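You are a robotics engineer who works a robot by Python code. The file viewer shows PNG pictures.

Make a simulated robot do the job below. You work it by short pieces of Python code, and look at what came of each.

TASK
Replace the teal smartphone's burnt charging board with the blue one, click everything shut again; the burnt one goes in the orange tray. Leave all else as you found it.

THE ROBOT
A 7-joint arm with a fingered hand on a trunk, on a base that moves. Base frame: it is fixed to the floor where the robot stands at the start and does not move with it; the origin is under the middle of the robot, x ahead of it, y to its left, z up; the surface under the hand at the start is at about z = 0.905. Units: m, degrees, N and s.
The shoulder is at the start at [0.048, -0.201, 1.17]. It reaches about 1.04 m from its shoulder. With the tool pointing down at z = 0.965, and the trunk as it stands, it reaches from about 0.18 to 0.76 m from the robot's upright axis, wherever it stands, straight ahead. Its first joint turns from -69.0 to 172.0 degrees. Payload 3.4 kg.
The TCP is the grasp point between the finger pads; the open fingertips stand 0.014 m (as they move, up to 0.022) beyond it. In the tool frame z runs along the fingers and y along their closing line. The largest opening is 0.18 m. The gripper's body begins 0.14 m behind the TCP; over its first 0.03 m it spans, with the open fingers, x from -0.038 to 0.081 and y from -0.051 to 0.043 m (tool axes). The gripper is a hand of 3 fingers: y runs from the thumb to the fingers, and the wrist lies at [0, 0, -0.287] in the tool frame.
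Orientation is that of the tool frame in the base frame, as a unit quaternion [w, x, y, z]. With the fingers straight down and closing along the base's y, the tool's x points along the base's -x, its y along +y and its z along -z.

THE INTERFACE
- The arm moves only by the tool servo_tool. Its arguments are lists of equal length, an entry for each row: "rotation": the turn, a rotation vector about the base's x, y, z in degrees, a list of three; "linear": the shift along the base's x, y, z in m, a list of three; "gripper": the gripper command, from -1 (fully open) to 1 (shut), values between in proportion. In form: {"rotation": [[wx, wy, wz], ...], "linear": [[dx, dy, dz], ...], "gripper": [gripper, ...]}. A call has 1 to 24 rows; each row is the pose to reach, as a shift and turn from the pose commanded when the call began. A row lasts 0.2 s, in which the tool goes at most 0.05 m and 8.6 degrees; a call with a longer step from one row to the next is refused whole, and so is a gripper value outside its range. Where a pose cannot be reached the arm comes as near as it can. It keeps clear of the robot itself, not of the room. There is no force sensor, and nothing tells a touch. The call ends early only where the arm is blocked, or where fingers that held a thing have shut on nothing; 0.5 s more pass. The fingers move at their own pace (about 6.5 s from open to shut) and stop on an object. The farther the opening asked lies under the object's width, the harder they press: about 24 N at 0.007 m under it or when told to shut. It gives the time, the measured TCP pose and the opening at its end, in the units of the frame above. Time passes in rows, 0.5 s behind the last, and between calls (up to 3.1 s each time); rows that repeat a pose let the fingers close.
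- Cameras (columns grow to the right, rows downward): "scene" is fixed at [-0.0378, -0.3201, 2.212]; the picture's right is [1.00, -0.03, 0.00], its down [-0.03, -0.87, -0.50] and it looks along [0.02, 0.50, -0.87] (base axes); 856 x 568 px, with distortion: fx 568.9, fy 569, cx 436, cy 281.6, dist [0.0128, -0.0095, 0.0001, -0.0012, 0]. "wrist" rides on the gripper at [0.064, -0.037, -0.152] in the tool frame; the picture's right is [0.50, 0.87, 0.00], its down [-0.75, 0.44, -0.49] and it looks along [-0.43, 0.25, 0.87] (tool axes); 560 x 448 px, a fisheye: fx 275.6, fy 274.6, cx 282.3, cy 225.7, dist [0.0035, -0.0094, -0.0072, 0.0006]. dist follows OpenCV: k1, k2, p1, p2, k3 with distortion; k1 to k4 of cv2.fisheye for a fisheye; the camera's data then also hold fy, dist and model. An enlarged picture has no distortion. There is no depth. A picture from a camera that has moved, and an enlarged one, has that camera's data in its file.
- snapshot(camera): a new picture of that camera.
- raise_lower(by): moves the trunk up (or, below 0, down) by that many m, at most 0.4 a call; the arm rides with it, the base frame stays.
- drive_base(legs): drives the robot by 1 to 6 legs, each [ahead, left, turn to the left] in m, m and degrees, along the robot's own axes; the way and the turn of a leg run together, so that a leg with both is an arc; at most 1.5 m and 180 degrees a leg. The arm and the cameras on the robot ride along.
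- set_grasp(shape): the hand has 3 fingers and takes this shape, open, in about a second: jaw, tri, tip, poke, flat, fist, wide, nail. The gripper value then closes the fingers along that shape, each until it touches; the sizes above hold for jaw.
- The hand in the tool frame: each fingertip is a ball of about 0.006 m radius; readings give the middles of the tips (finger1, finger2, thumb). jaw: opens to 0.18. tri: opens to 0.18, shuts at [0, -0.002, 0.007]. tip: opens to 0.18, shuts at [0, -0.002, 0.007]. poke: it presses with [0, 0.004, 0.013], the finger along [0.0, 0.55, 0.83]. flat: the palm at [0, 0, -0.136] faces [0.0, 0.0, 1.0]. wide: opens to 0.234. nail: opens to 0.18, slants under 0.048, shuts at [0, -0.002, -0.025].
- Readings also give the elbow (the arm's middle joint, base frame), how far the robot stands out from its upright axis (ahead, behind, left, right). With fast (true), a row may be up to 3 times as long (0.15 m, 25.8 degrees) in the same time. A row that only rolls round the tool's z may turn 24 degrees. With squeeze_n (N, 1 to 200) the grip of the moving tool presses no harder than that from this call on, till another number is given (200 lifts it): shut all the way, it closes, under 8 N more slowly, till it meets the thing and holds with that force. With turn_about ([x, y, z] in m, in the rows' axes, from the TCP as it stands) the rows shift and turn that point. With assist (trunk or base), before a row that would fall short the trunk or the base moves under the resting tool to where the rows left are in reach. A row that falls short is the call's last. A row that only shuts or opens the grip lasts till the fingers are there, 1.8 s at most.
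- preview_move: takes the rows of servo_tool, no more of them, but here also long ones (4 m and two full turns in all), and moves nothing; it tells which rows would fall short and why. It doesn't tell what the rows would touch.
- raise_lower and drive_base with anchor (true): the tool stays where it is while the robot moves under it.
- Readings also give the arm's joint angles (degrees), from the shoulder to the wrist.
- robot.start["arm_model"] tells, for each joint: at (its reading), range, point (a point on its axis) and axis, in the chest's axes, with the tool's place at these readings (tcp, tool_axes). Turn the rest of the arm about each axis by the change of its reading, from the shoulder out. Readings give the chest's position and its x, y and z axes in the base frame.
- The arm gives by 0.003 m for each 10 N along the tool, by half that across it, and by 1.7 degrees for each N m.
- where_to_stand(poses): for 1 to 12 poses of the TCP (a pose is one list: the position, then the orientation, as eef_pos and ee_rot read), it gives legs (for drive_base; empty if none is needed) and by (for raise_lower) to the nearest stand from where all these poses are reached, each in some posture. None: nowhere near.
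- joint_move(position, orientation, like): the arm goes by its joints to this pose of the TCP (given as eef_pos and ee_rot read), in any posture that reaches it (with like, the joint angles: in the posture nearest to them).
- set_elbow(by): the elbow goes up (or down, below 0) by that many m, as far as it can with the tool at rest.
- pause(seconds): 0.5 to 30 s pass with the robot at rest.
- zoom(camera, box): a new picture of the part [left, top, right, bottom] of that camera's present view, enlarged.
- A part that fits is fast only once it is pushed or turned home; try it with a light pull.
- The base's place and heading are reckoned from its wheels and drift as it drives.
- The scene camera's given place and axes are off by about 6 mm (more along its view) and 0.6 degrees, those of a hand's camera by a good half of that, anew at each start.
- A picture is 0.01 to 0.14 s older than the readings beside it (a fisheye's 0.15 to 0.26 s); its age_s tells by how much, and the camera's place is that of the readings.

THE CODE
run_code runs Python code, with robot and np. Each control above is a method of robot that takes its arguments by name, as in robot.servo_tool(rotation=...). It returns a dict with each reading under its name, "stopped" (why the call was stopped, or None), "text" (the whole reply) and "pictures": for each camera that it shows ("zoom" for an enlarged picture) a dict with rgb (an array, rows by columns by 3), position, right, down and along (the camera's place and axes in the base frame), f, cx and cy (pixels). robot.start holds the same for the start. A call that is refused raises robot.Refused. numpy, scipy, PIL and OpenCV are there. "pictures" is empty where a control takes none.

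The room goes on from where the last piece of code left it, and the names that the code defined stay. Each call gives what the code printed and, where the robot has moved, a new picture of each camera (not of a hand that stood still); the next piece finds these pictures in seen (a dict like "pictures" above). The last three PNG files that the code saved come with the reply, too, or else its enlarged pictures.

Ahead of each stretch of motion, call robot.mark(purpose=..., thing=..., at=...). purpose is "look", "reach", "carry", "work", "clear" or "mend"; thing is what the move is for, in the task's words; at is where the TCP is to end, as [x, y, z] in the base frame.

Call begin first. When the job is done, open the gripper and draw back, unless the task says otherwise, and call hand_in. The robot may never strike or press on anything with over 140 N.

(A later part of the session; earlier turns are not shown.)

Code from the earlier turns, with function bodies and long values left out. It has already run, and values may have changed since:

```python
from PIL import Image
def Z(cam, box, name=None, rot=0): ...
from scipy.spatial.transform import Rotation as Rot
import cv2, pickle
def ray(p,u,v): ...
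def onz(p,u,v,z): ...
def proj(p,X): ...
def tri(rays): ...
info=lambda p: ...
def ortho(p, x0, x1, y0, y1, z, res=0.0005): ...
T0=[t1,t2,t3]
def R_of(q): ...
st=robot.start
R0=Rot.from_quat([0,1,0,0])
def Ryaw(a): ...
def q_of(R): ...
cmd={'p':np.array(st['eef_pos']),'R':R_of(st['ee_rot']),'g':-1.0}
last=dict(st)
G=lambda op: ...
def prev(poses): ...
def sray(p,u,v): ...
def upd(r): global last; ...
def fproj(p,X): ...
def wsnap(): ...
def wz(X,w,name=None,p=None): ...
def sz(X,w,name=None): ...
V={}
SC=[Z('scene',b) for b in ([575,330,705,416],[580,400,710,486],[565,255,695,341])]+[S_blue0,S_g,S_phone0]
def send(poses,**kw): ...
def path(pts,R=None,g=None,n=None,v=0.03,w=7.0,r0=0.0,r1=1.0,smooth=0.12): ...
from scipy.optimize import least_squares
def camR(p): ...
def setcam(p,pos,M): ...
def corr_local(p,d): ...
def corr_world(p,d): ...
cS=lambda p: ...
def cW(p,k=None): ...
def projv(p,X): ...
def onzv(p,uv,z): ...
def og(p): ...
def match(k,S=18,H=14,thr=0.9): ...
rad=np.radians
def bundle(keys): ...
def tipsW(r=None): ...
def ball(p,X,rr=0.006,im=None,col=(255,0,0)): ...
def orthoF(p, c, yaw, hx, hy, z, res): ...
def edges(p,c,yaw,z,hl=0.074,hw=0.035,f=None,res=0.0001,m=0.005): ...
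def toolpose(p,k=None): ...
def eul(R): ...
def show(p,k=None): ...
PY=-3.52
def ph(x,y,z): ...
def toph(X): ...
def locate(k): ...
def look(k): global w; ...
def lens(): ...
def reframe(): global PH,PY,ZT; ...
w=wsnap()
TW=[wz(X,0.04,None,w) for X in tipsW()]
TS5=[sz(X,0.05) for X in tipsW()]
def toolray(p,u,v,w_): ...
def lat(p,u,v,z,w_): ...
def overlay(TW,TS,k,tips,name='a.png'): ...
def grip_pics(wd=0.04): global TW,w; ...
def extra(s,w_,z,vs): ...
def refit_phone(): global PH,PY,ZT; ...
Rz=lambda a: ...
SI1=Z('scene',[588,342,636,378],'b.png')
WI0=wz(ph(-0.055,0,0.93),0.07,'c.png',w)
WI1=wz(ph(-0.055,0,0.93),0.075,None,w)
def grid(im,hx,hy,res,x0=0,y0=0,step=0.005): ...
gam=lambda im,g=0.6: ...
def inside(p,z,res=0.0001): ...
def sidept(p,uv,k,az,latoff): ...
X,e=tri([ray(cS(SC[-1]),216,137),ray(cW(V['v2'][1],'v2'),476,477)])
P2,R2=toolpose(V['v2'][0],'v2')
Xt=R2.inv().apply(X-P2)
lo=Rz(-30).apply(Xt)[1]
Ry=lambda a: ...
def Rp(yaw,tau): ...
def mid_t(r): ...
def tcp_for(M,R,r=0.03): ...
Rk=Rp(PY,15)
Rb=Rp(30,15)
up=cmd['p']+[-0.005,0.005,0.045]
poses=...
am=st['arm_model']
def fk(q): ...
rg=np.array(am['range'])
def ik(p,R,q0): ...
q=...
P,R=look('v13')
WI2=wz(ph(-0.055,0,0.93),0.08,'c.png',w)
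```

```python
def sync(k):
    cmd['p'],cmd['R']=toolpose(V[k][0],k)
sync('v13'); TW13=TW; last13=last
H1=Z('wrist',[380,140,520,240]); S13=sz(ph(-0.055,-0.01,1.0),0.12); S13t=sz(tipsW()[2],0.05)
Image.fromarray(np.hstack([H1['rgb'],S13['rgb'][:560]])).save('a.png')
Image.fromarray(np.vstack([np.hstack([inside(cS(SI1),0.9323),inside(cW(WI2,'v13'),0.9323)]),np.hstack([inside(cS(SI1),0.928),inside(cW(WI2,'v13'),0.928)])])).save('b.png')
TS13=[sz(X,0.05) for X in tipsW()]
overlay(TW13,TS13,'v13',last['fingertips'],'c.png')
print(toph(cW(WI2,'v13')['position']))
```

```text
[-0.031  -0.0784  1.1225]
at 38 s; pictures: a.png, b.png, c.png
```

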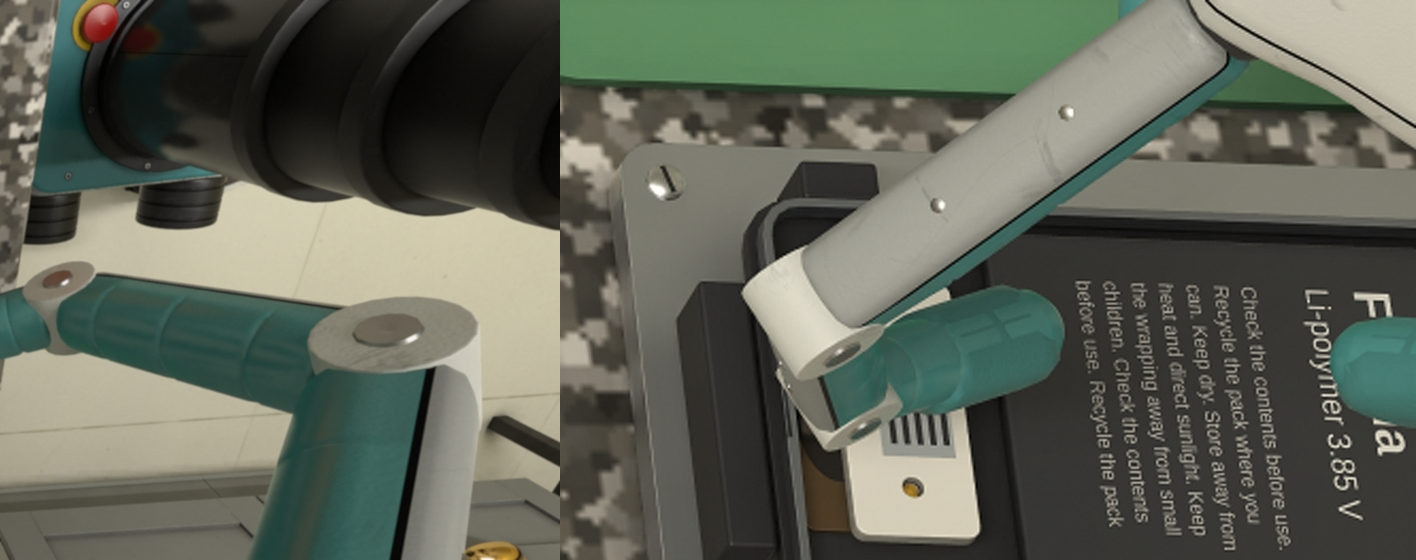

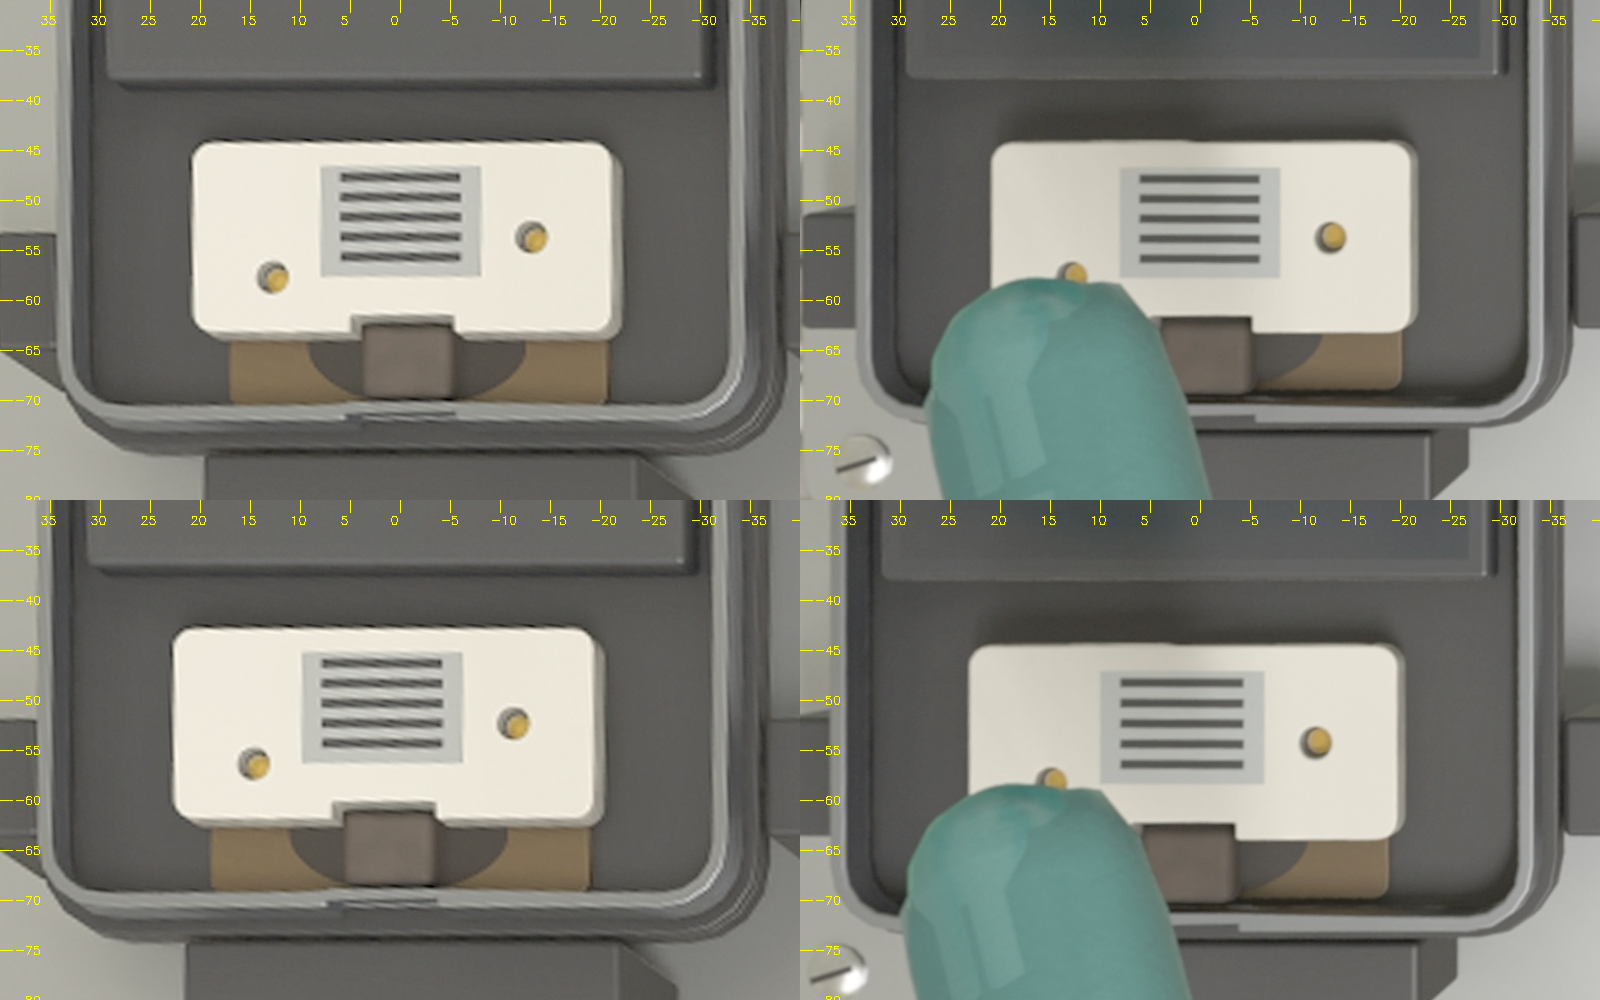

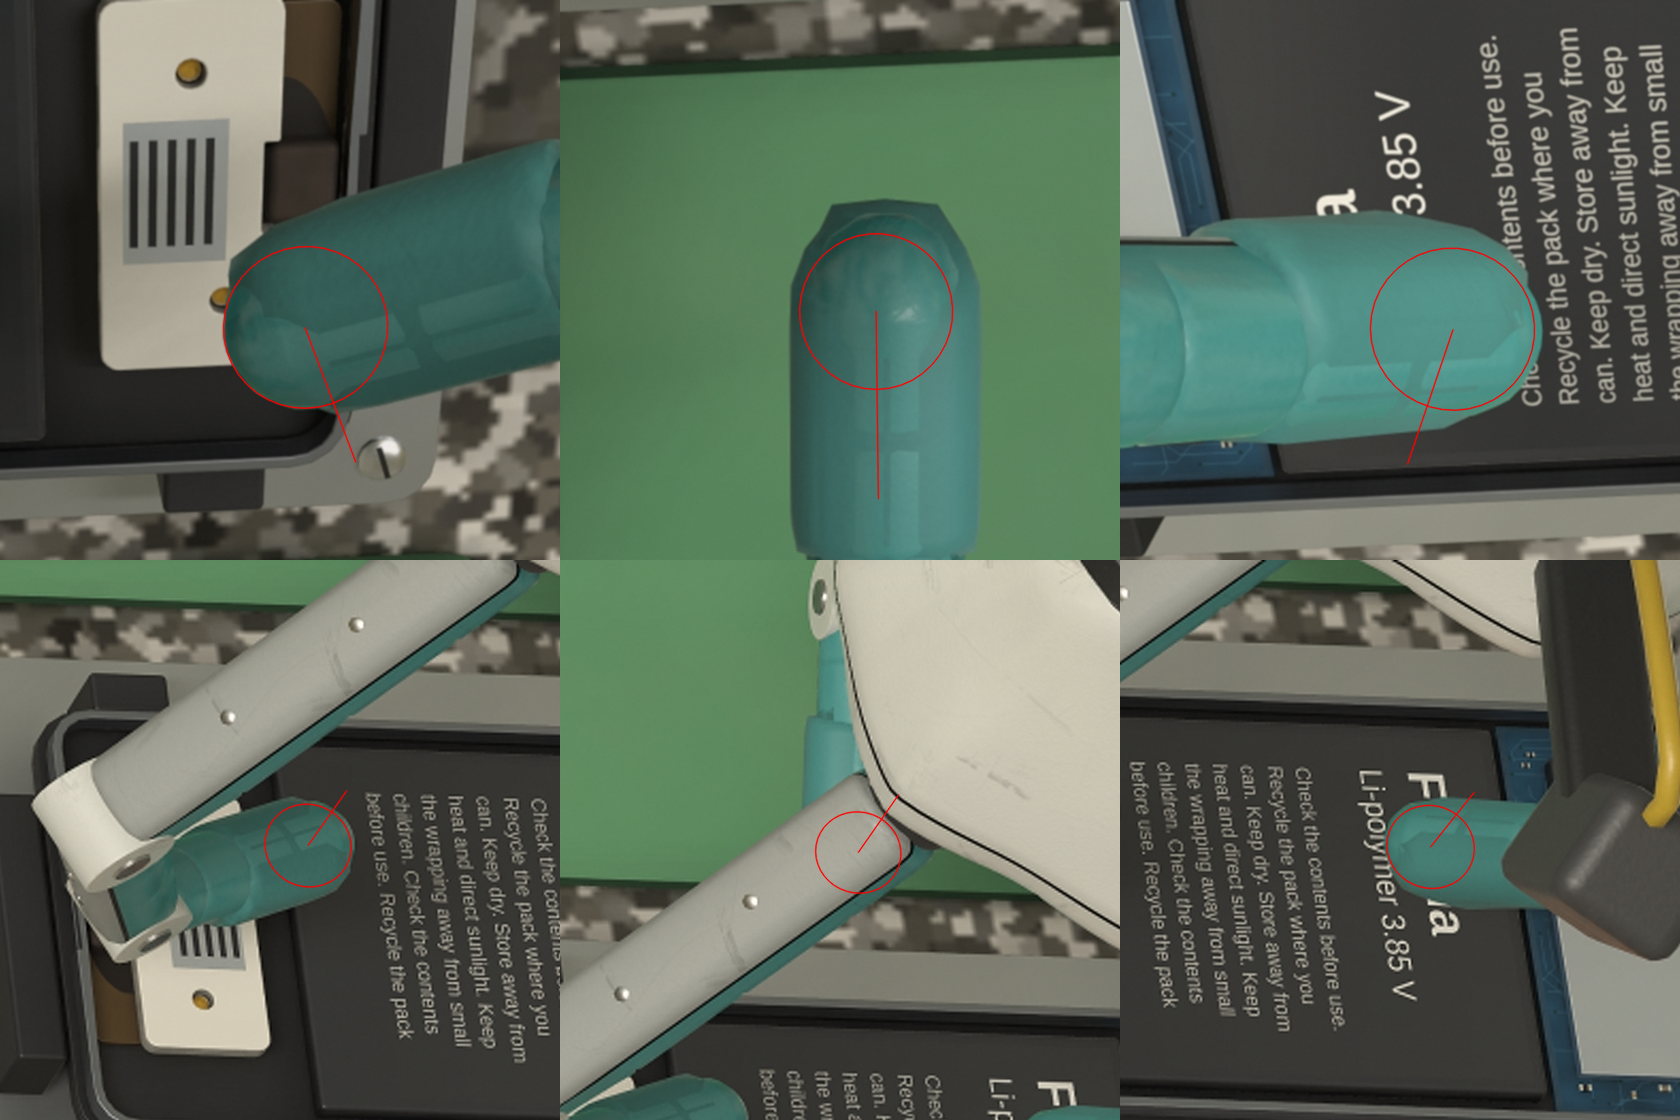

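```python
P13,R13=toolpose(V['v13'][0],'v13')
def fray(p,uv,az):
    o,d=ray(p,*uv); Q=Rz(-az)*R13.inv(); return Q.apply(o-P13),Q.apply(d)
h=cW(H1,'v13'); s=cS(S13)
print('distal hub',tri([fray(h,(58,279),30),fray(s,(864-560,429),30)]))
print('knuckle',tri([fray(h,(388,328),30),fray(s,(845-560,353),30)]))
f1,f2,th=[cW(p,'v13') for p in TW13]
print('ball',tri([fray(f1,(306,327),30),fray(f2,(326,295),150),fray(th,(340,330),270),fray(cS(TS13[0]),(461,283),30),fray(cS(TS13[2]),(458,286),270)]))
def mir(r_): return r_[0]*[1,-1,1],r_[1]*[1,-1,1]
for uv in [(273,204),(326,199),(380,204)]:
    print(uv,tri([fray(f2,uv,150),fray(f1,(232,260),30)]),tri([fray(f2,uv,150),mir(fray(th,(407,265),270))]))
# visual hull of the cap from silhouettes
def sil(p):
    im=p['rgb'].astype(float); s=im.sum(-1)+20
    return ((im[...,2]-im[...,0])/s>0.07)&((im[...,1]-im[...,0])/s>0.09)&(im[...,1]>=im[...,2]-4)
rr,ll,zz=np.meshgrid(np.arange(0.018,0.062,0.0002),np.arange(-0.01,0.0101,0.0002),np.arange(-0.05,-0.008,0.0002),indexing='ij')
pts=np.stack([rr,ll,zz],-1).reshape(-1,3); keep=np.ones(len(pts),bool)
for p,az in [(f1,30),(f2,150),(th,270),(cS(TS13[2]),270)]:
    m=cv2.morphologyEx(sil(p).astype(np.uint8),cv2.MORPH_CLOSE,np.ones((15,15)))>0
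    if p['rgb'].shape[1]>560: m[:,520:]=True
    for sg in (1,-1):
        idx=np.where(keep)[0]
        uv=np.round(projv(p,P13+(R13*Rz(az)).apply(pts[idx]*[1,sg,1]))).astype(int)
        ins=(uv[:,0]>=0)&(uv[:,0]<m.shape[1])&(uv[:,1]>=0)&(uv[:,1]<m.shape[0])
        keep[idx[ins]]=m[uv[ins,1],uv[ins,0]]
K=keep.reshape(rr.shape)
im=np.stack([K[:,50].T,K[:,70].T,K[:,80].T],-1).astype(np.uint8)*200; im=cv2.resize(im,None,fx=4,fy=4,interpolation=0)
cv2.circle(im,(int((0.0294-0.018)*20000),int((0.05-0.0245)*20000)),120,(0,255,255),1)
Image.fromarray(im).save('a.png')
```

```text
distal hub (array([ 0.0652, -0.0064, -0.0391]), [np.float64(0.00017999706737213236), np.float64(0.00017999706737214946)])
knuckle (array([ 0.0838, -0.0072, -0.0864]), [np.float64(0.0004898211451264705), np.float64(0.000489821145126524)])
ball (array([ 0.0294,  0.0001, -0.0249]), [np.float64(5.5872112476248045e-05), np.float64(0.0006736676422366071), np.float64(0.0003010441936506715), np.float64(0.00037473874421817304), np.float64(0.0003232037305307629)])
(273, 204) (array([ 0.0274,  0.0011, -0.0131]), [np.float64(0.0031325866858613978), np.float64(0.003132586685861401)]) (array([ 0.0275,  0.001 , -0.013 ]), [np.float64(0.0032270438425263228), np.float64(0.003227043842526316)])
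(326, 199) (array([ 0.0268, -0.0017, -0.015 ]), [np.float64(0.0012408994359820757), np.float64(0.0012408994359820746)]) (array([ 0.027 , -0.0018, -0.0147]), [np.float64(0.0013027261415780194), np.float64(0.0013027261415780218)])
(380, 204) (array([ 0.0263, -0.0047, -0.0179]), [np.float64(0.00039930515982515883), np.float64(0.0003993051598251525)]) (array([ 0.0265, -0.0047, -0.0176]), [np.float64(0.0003818397401231692), np.float64(0.0003818397401231661)])
at 38 s; pictures: a.png
```

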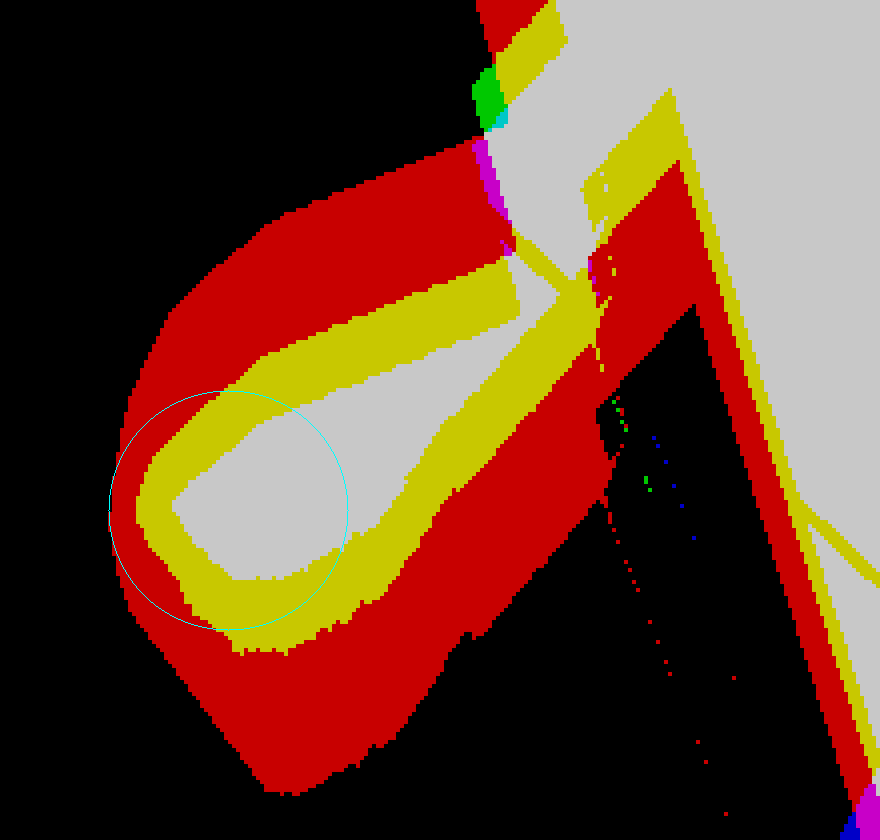

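```python
def mid_t(r): return np.array([-0.433*r,-0.25*r,0.007])
TAU=24
Rk=Rp(PY,TAU); Rb=Rp(30,TAU)
def check(poses):
    prev(poses); q=np.array(last['joint angles'])
    for p_,R_ in poses:
        q=ik(p_,R_,q); print(np.round(p_,3),np.round(q),np.round(fk(q)[2][3],3),np.round(fk(q)[2][5],3))
check([(tcp_for(ph(-0.055,0,0.965),Rk),Rk),(tcp_for(ph(-0.055,0,0.936),Rk),Rk),(tcp_for([0.43,0.31,0.95],Rk),Rk),(tcp_for([0.43,0.31,0.916],Rk),Rk),(tcp_for([0.395,0.066,0.96],Rk),Rk),(tcp_for([0.395,0.066,0.917],Rk),Rk),(tcp_for([0.455,-0.1,0.95],Rb),Rb),(tcp_for([0.455,-0.1,0.914],Rb),Rb)])
print(cmd['p'],eul(cmd['R']),(Rk*cmd['R'].inv()).as_rotvec(degrees=True))
```

```text
would fall short: row 7, 8 (row 7: joint 3, 7 at its end (1 is at the shoulder); short by 0.032 m and 65.0 degrees; another posture of the arm reaches the last pose; with assist the robot looks for a place from which the rows are in reach)
fingertips at the last pose, as now bent (base frame): [[0.479, -0.088, 0.961], [0.457, -0.13, 0.944], [0.431, -0.085, 0.944]]
[0.41  0.204 0.977] [108.  24. -85. 126. -98.  98. -16.] [ 0.402 -0.129  1.251] [0.294 0.211 1.24 ]
[0.41  0.204 0.948] [ 105.   24.  -88.  127. -102.   96.  -14.] [ 0.405 -0.127  1.235] [0.294 0.211 1.211]
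[0.441 0.309 0.962] [ 106.    9.  -87.  110. -102.   96.  -16.] [ 0.425 -0.026  1.242] [0.324 0.316 1.225]
[0.441 0.309 0.928] [ 104.    8.  -90.  111. -105.   94.  -15.] [ 0.428 -0.024  1.225] [0.324 0.316 1.191]
[0.406 0.065 0.972] [107.  52. -84. 138. -98.  94. -31.] [ 0.302 -0.284  1.226] [0.289 0.072 1.235]
[0.406 0.065 0.929] [ 103.   52.  -88.  140. -105.   92.  -29.] [ 0.306 -0.284  1.205] [0.289 0.072 1.192]
[ 0.464 -0.095  0.962] [ 102.   88.  -87.  122.  -87.   74. -115.] [ 0.095 -0.384  1.177] [ 0.363 -0.153  1.225]
[ 0.464 -0.095  0.926] [  99.   88.  -90.  123.  -90.   69. -115.] [ 0.092 -0.384  1.173] [ 0.363 -0.153  1.189]
[0.4254 0.202  0.9702] [ 0.14 -0.11 53.69] [-32.467   -5.9154 149.9217]
at 38 s; pictures: scene, wrist
```

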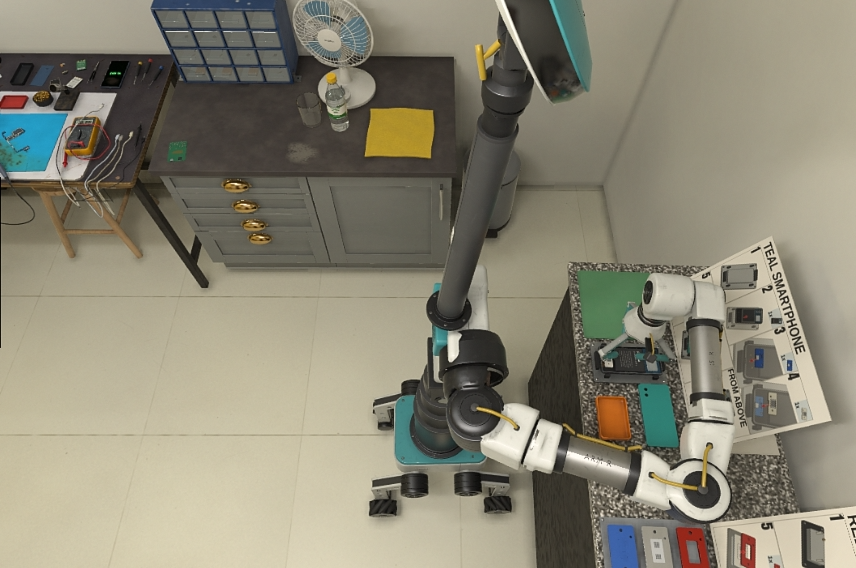

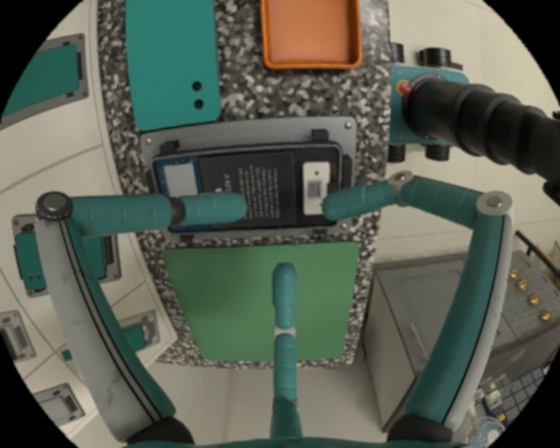

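```python
robot.mark(purpose='reach',thing="speaker plate over the charging board",at=tcp_for(ph(-0.055,0,0.937),Rk).tolist())
upd(robot.set_grasp(shape='jaw')); cmd['g']=-1.0
r=send(path([[0.418,0.203,0.982],tcp_for(ph(-0.055,0,0.960),Rk)],Rk,G(0.049),n=24,smooth=0.3))
P,R=look('v14'); print(toph(P+R.apply(last['fingertips'])))
grip_pics(); p=sz(ph(-0.05,0,0.95),0.15,'b.png')
WI3=wz(ph(-0.055,0,0.94),0.09,'c.png',w)
```

```text
t 39.0 pos [0.4266, 0.2019, 0.9698] rot [ 0.   -0.12 53.39] op 0.1767 stopped None
  tips [[0.0829, 0.0481, 0.0077], [-0.0825, 0.0478, 0.0077], [-0.0001, -0.0914, 0.0081]] q [101.4, 27.1, -83.6, 107.6, -82.3, 97.1, 117.9]
t 44.4 pos [0.4105, 0.2034, 0.9737] rot [  31.48   -8.86 -150.59] op 0.0481 stopped None
  tips [[0.0272, 0.0156, 0.0078], [-0.0258, 0.0146, 0.0082], [-0.0004, -0.031, 0.0057]] q [113.2, 23.6, -90.3, 126.7, -96.0, 92.3, -13.4]
  cmd [0.4102 0.2043 0.9725] err mm [ 0.3  -0.89  1.2 ]
v14 n 360 true tool [0.4102 0.2044 0.9734] [  -1.36  -24.   -154.13] in phone [-44.1413   0.0783 973.3993] vs cmd mm [0.01 0.08 0.9 ] [ 0.16 -0.05 -0.38]
[[-0.0123 -0.0001  0.979 ]
 [-0.0547 -0.0253  0.9596]
 [-0.0561  0.0269  0.9619]]
at 44 s; pictures: scene, wrist, a.png, b.png, c.png
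```

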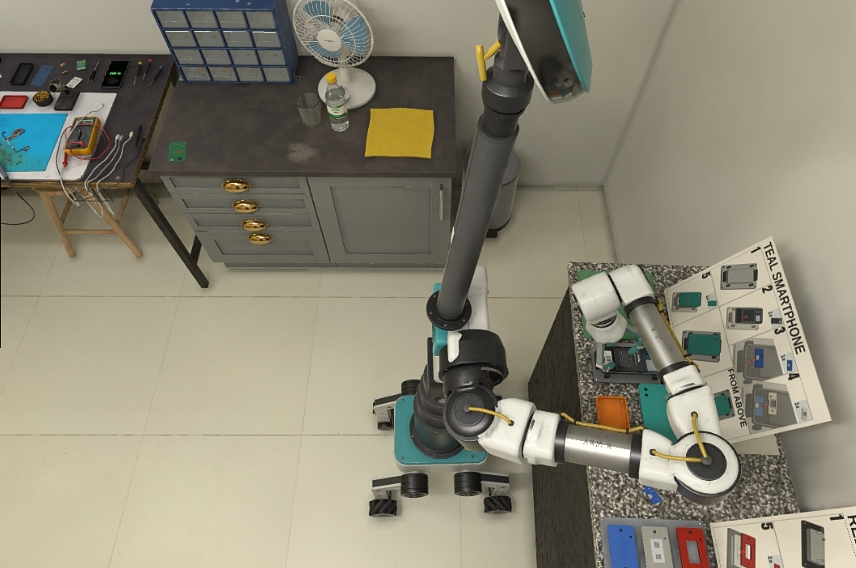

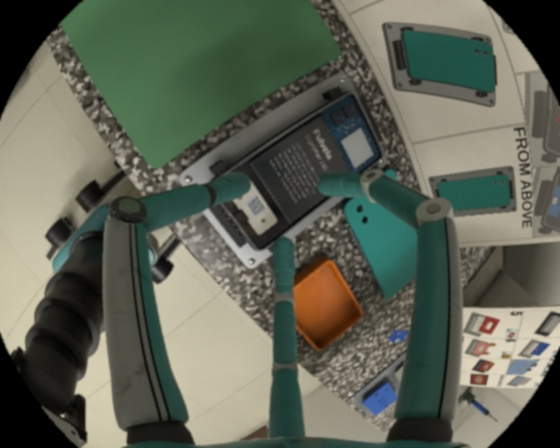

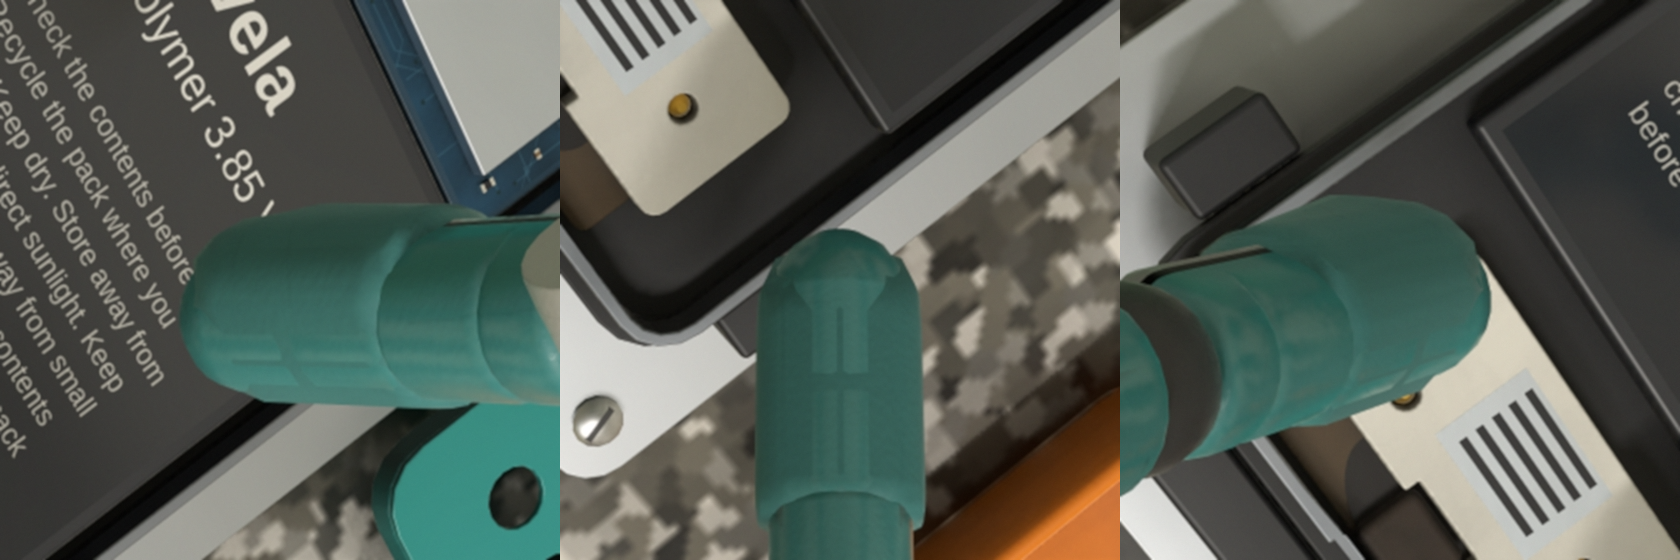

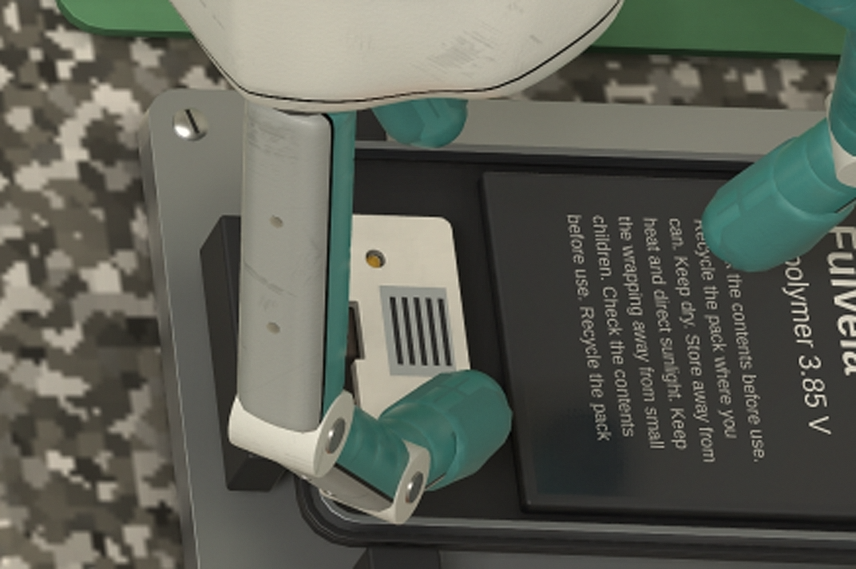

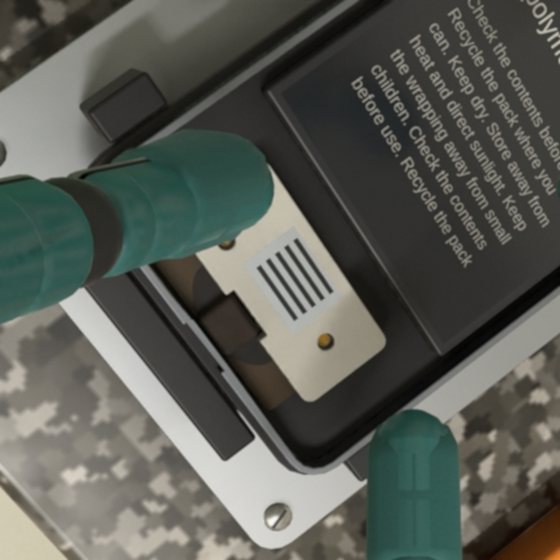

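```python
S14=p; TW14=TW; last14=last
TS14=[sz(X,0.05) for X in tipsW()]
overlay(TW14,TS14,'v14',last['fingertips'],'a.png')
print('hub',sidept(cS(S14),(413,488),'v14',150,-0.0064),sidept(cS(S14),(413,488),'v14',150,0.0064))
H1=Z('wrist',[320,150,460,240],'b.png')
Image.fromarray(np.vstack([np.hstack([inside(cW(WI3,'v14'),0.9323),inside(cW(WI2,'v13'),0.9323)]),np.hstack([inside(cW(WI3,'v14'),0.927),inside(cW(WI2,'v13'),0.927)])])).save('c.png')
print(toph(cW(WI3,'v14')['position']))
```

```text
hub [ 53.2 -21.8] [41.1 21.7]
[-0.0724  0.0667  1.128 ]
at 44 s; pictures: a.png, b.png, c.png
```

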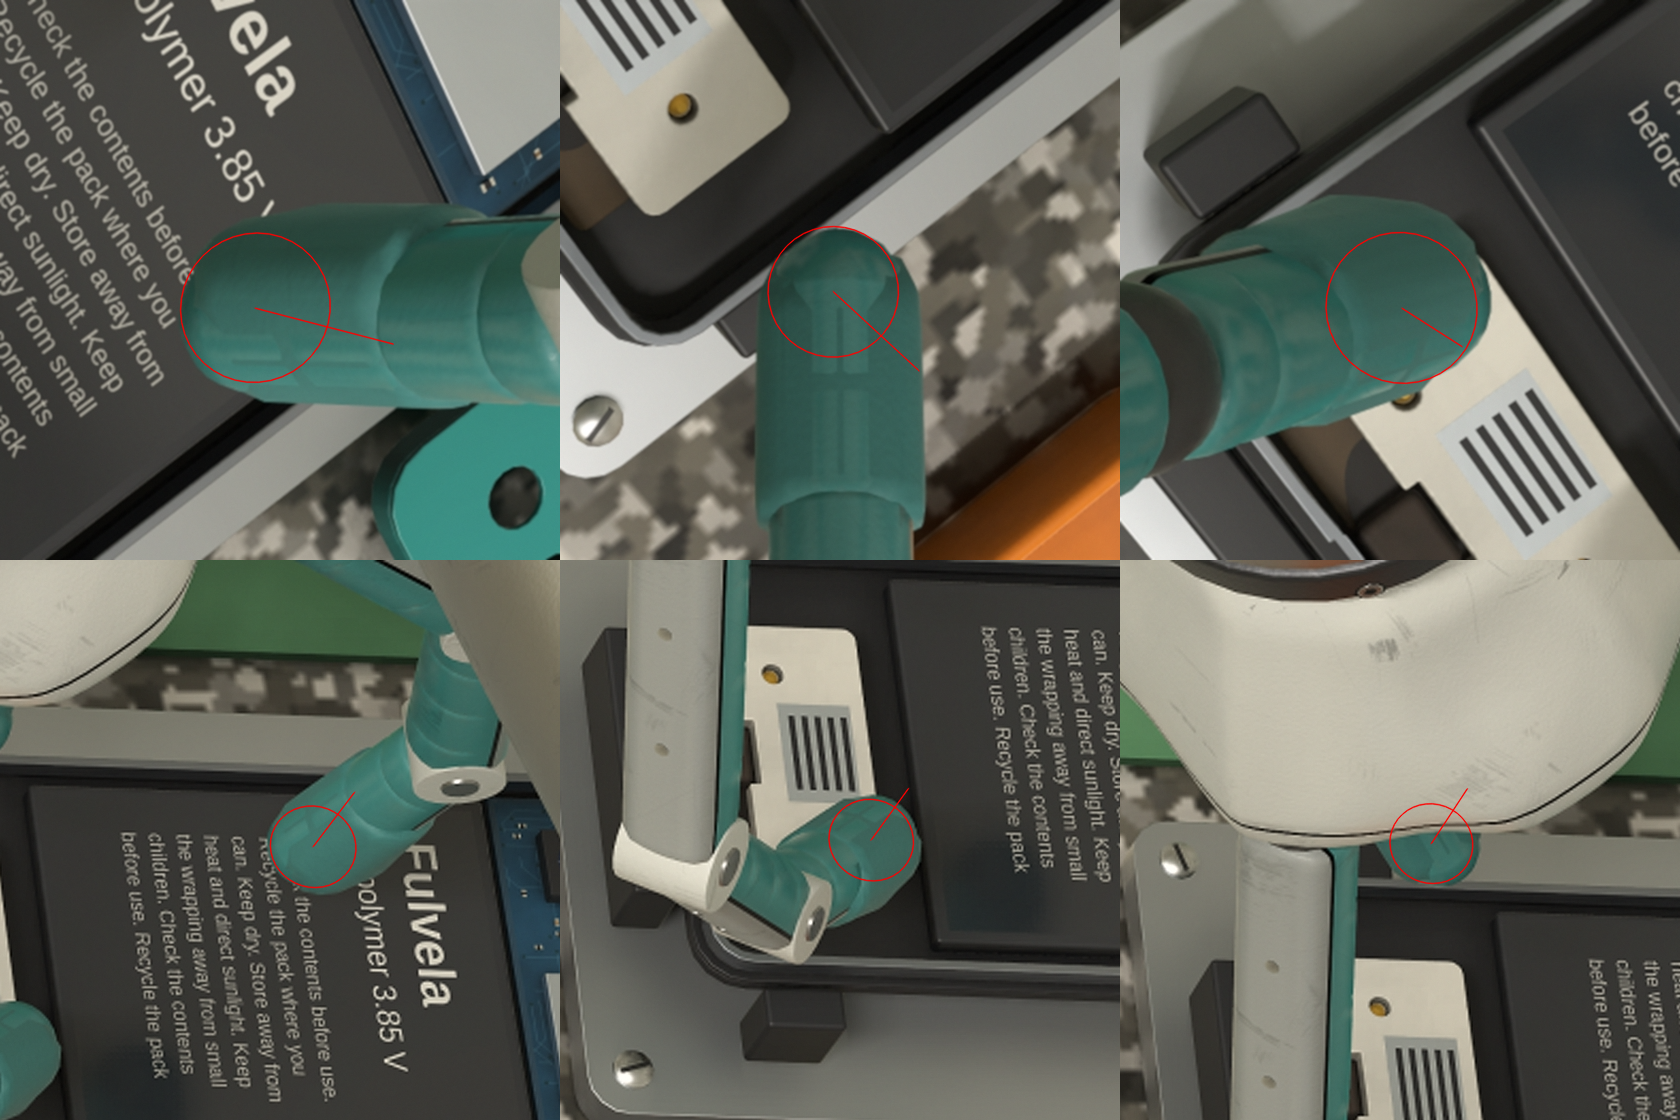

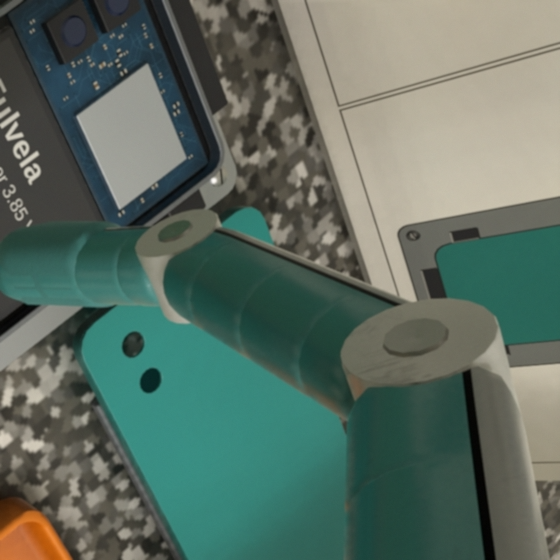

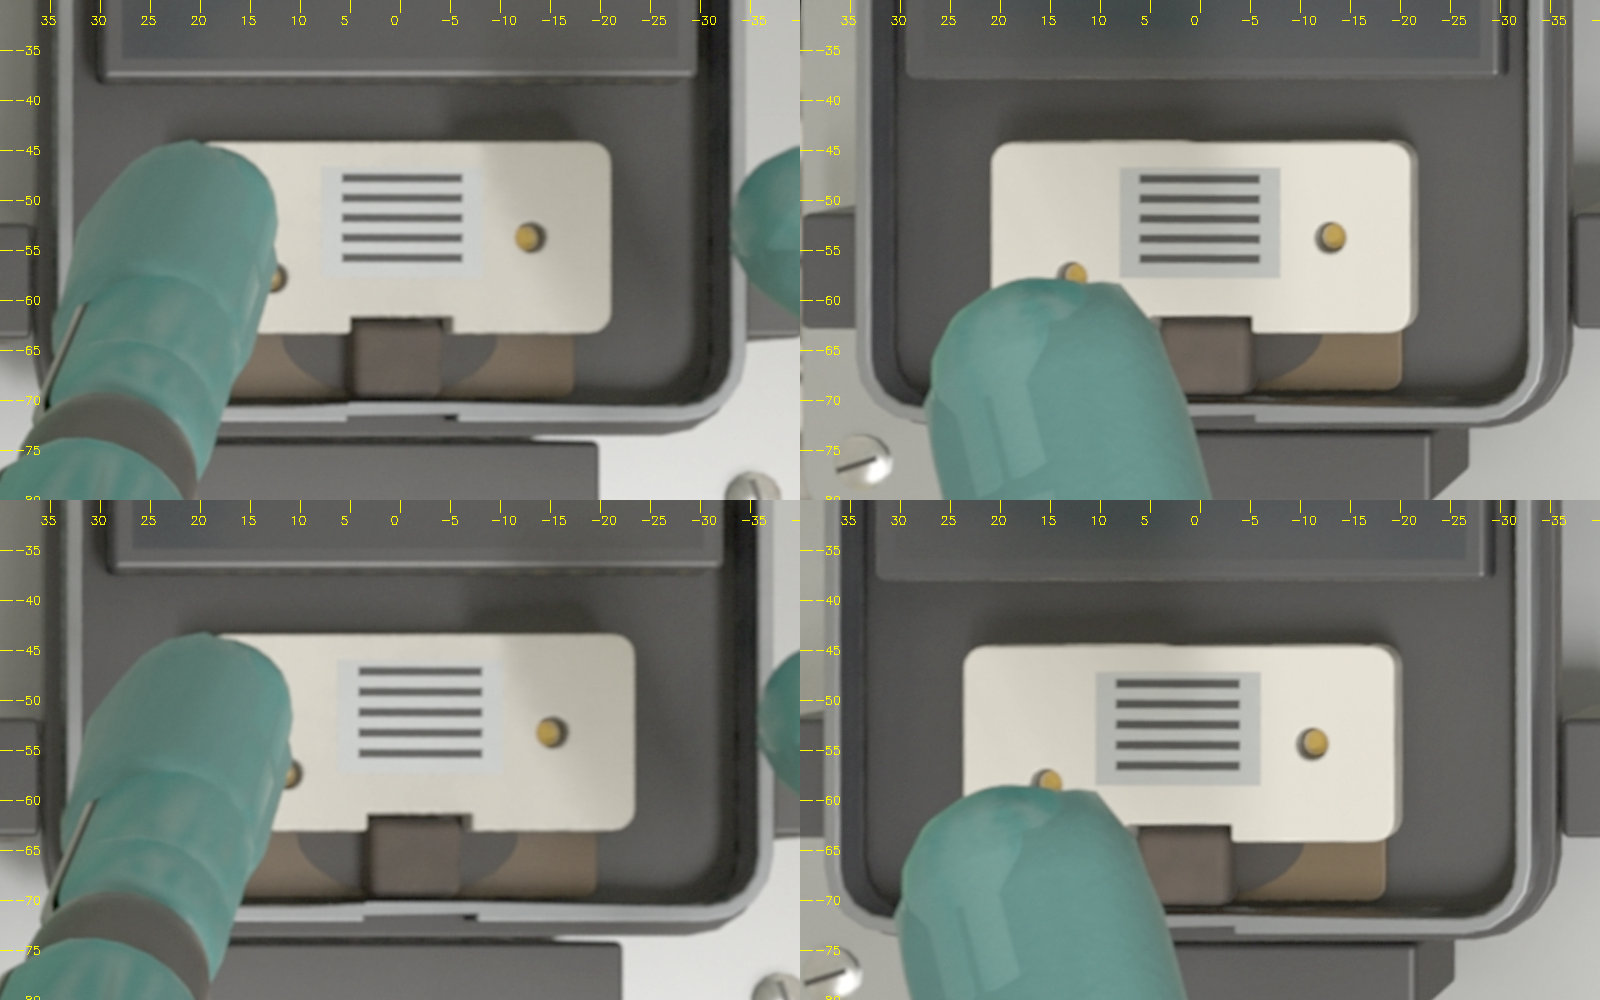

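```python
print('hub',sidept(cW(H1,'v14'),(175,232),'v14',30,-0.0064))
sync('v14')
tg=tcp_for(ph(-0.055,-0.0001,0.9364),Rk,0.0305)
r=send(path([tg],Rk,n=6))
def pinch(k,r=0.0305):
    P_,R_=toolpose(V[k][0],k); T=toph(P_+R_.apply([[0.866*r,0.5*r,0.007],[-0.866*r,0.5*r,0.007],[0,-r,0.007]]))*1000
    print('nominal tips',np.round(T,1).tolist()); print('read tips',np.round(toph(P_+R_.apply(last['fingertips']))*1000,1).tolist())
P,R=look('v15'); pinch('v15')
grip_pics(); p=sz(ph(-0.055,0,0.935),0.15,'b.png')
WI4=wz(ph(-0.055,0,0.93),0.085,'c.png',w)
```

```text
hub [ 54.8 -23.5]
t 46.1 pos [0.4106, 0.2046, 0.9481] rot [  31.26   -9.47 -150.12] op 0.0482 stopped None
  tips [[0.0272, 0.0156, 0.0078], [-0.0258, 0.0146, 0.0082], [-0.0004, -0.031, 0.0057]] q [111.1, 22.8, -92.5, 127.3, -99.2, 91.5, -12.5]
  cmd [0.4104 0.2042 0.949 ] err mm [ 0.18  0.43 -0.9 ]
v15 n 177 true tool [0.4097 0.2049 0.9485] [  -1.33  -23.86 -153.42] in phone [-44.7204   0.6132 948.538 ] vs cmd mm [-0.76  0.76 -0.46] [0.19 0.09 0.33]
nominal tips [[-14.0, 0.8, 954.5], [-55.7, -25.8, 935.9], [-56.0, 27.0, 936.0]]
read tips [[-12.9, 0.9, 954.1], [-55.0, -25.0, 934.9], [-57.0, 27.2, 936.9]]
at 46 s; pictures: scene, wrist, a.png, b.png, c.png
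```

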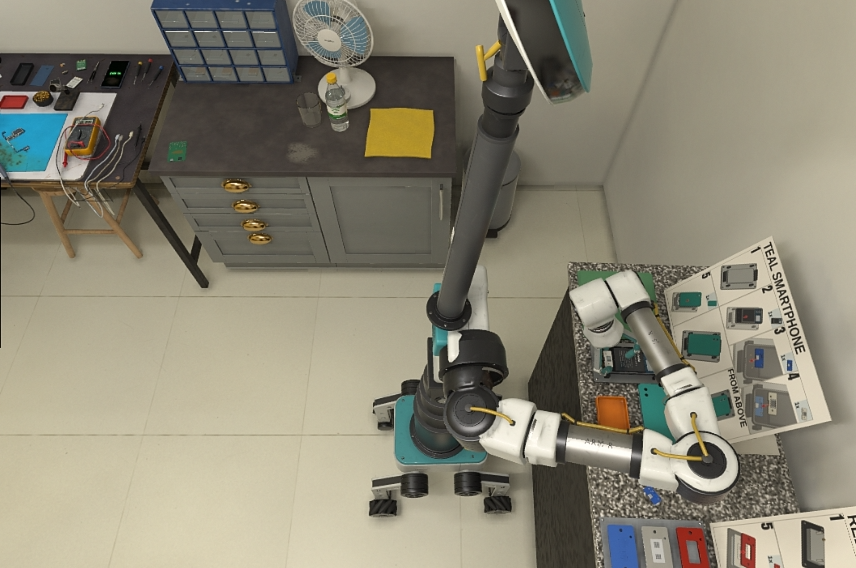

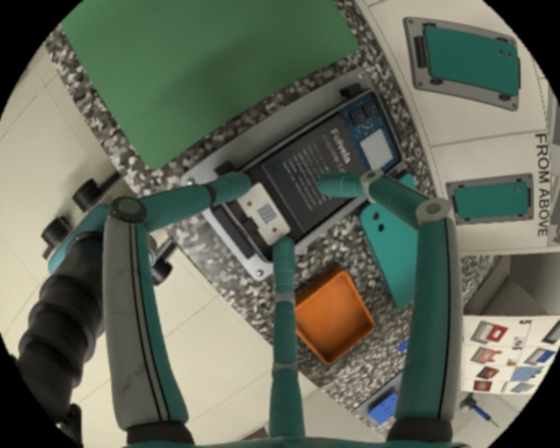

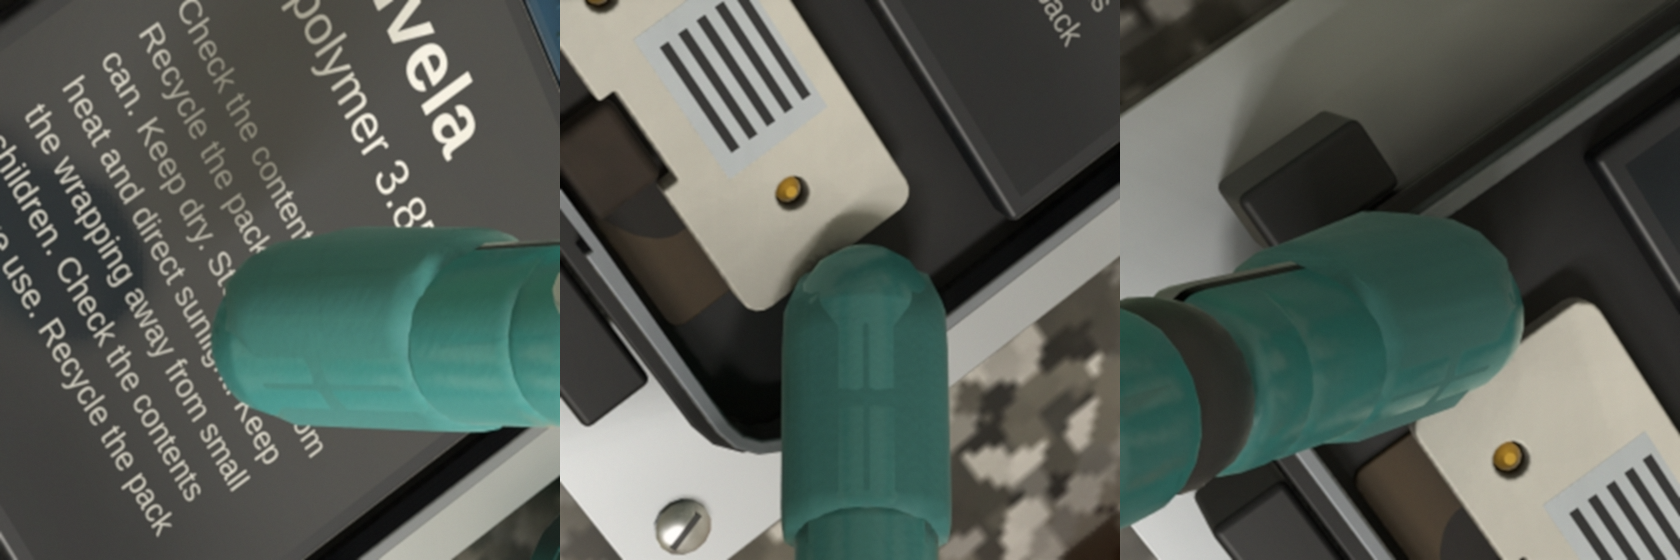

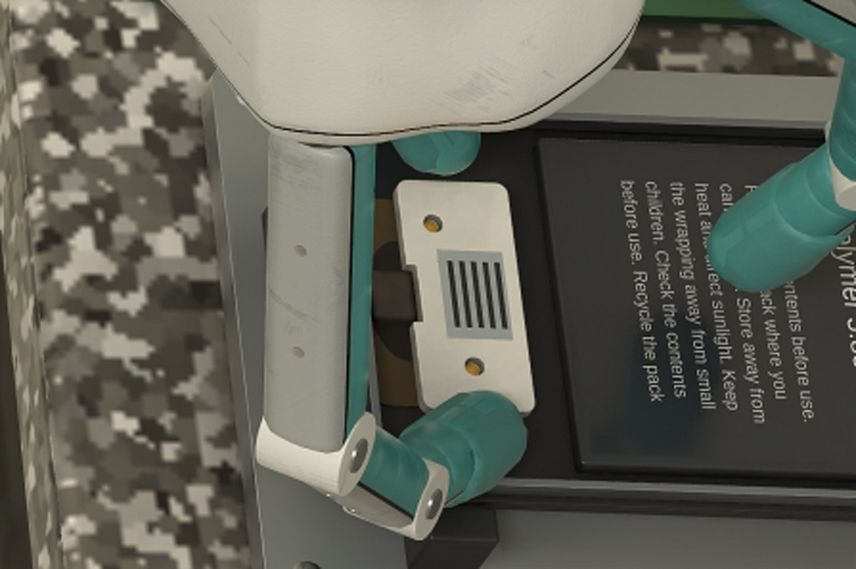

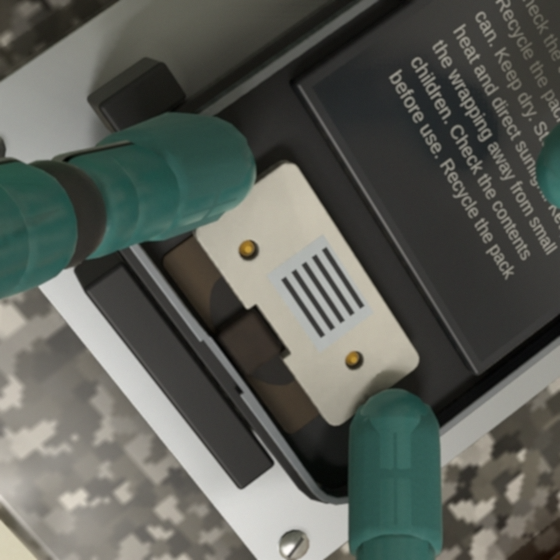

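```python
r=send([(cmd['p'],cmd['R'],G(0.028))]*3,squeeze_n=6)
P,R=look('v16'); pinch('v16')
def pics(z=0.93,X=None):
    global WI,SI
    X=ph(-0.055,0,z) if X is None else np.array(X)
    grip_pics(); SI=sz(X,0.12,'b.png'); WI=wz(X,0.075,'c.png',w)
pics()
```

```text
t 47.3 pos [0.4108, 0.205, 0.9494] rot [  31.28   -9.32 -150.38] op 0.0338 stopped None
  tips [[0.0085, 0.005, 0.0036], [-0.0229, 0.0152, 0.0068], [-0.0002, -0.0238, 0.0064]] q [111.1, 22.7, -92.4, 127.2, -99.1, 91.6, -12.4]
  cmd [0.4104 0.2042 0.949 ] err mm [0.38 0.83 0.4 ]
v16 n 163 true tool [0.4095 0.2054 0.9491] [  -1.42  -23.8  -153.58] in phone [-44.8809   1.1137 949.0655] vs cmd mm [-0.89  1.27  0.07] [0.1  0.15 0.17]
nominal tips [[-14.2, 1.2, 955.0], [-55.9, -25.3, 936.5], [-56.1, 27.5, 936.5]]
read tips [[-34.4, 1.1, 949.8], [-53.3, -23.5, 937.9], [-53.4, 21.6, 938.3]]
at 47 s; pictures: scene, wrist, a.png, b.png, c.png
```

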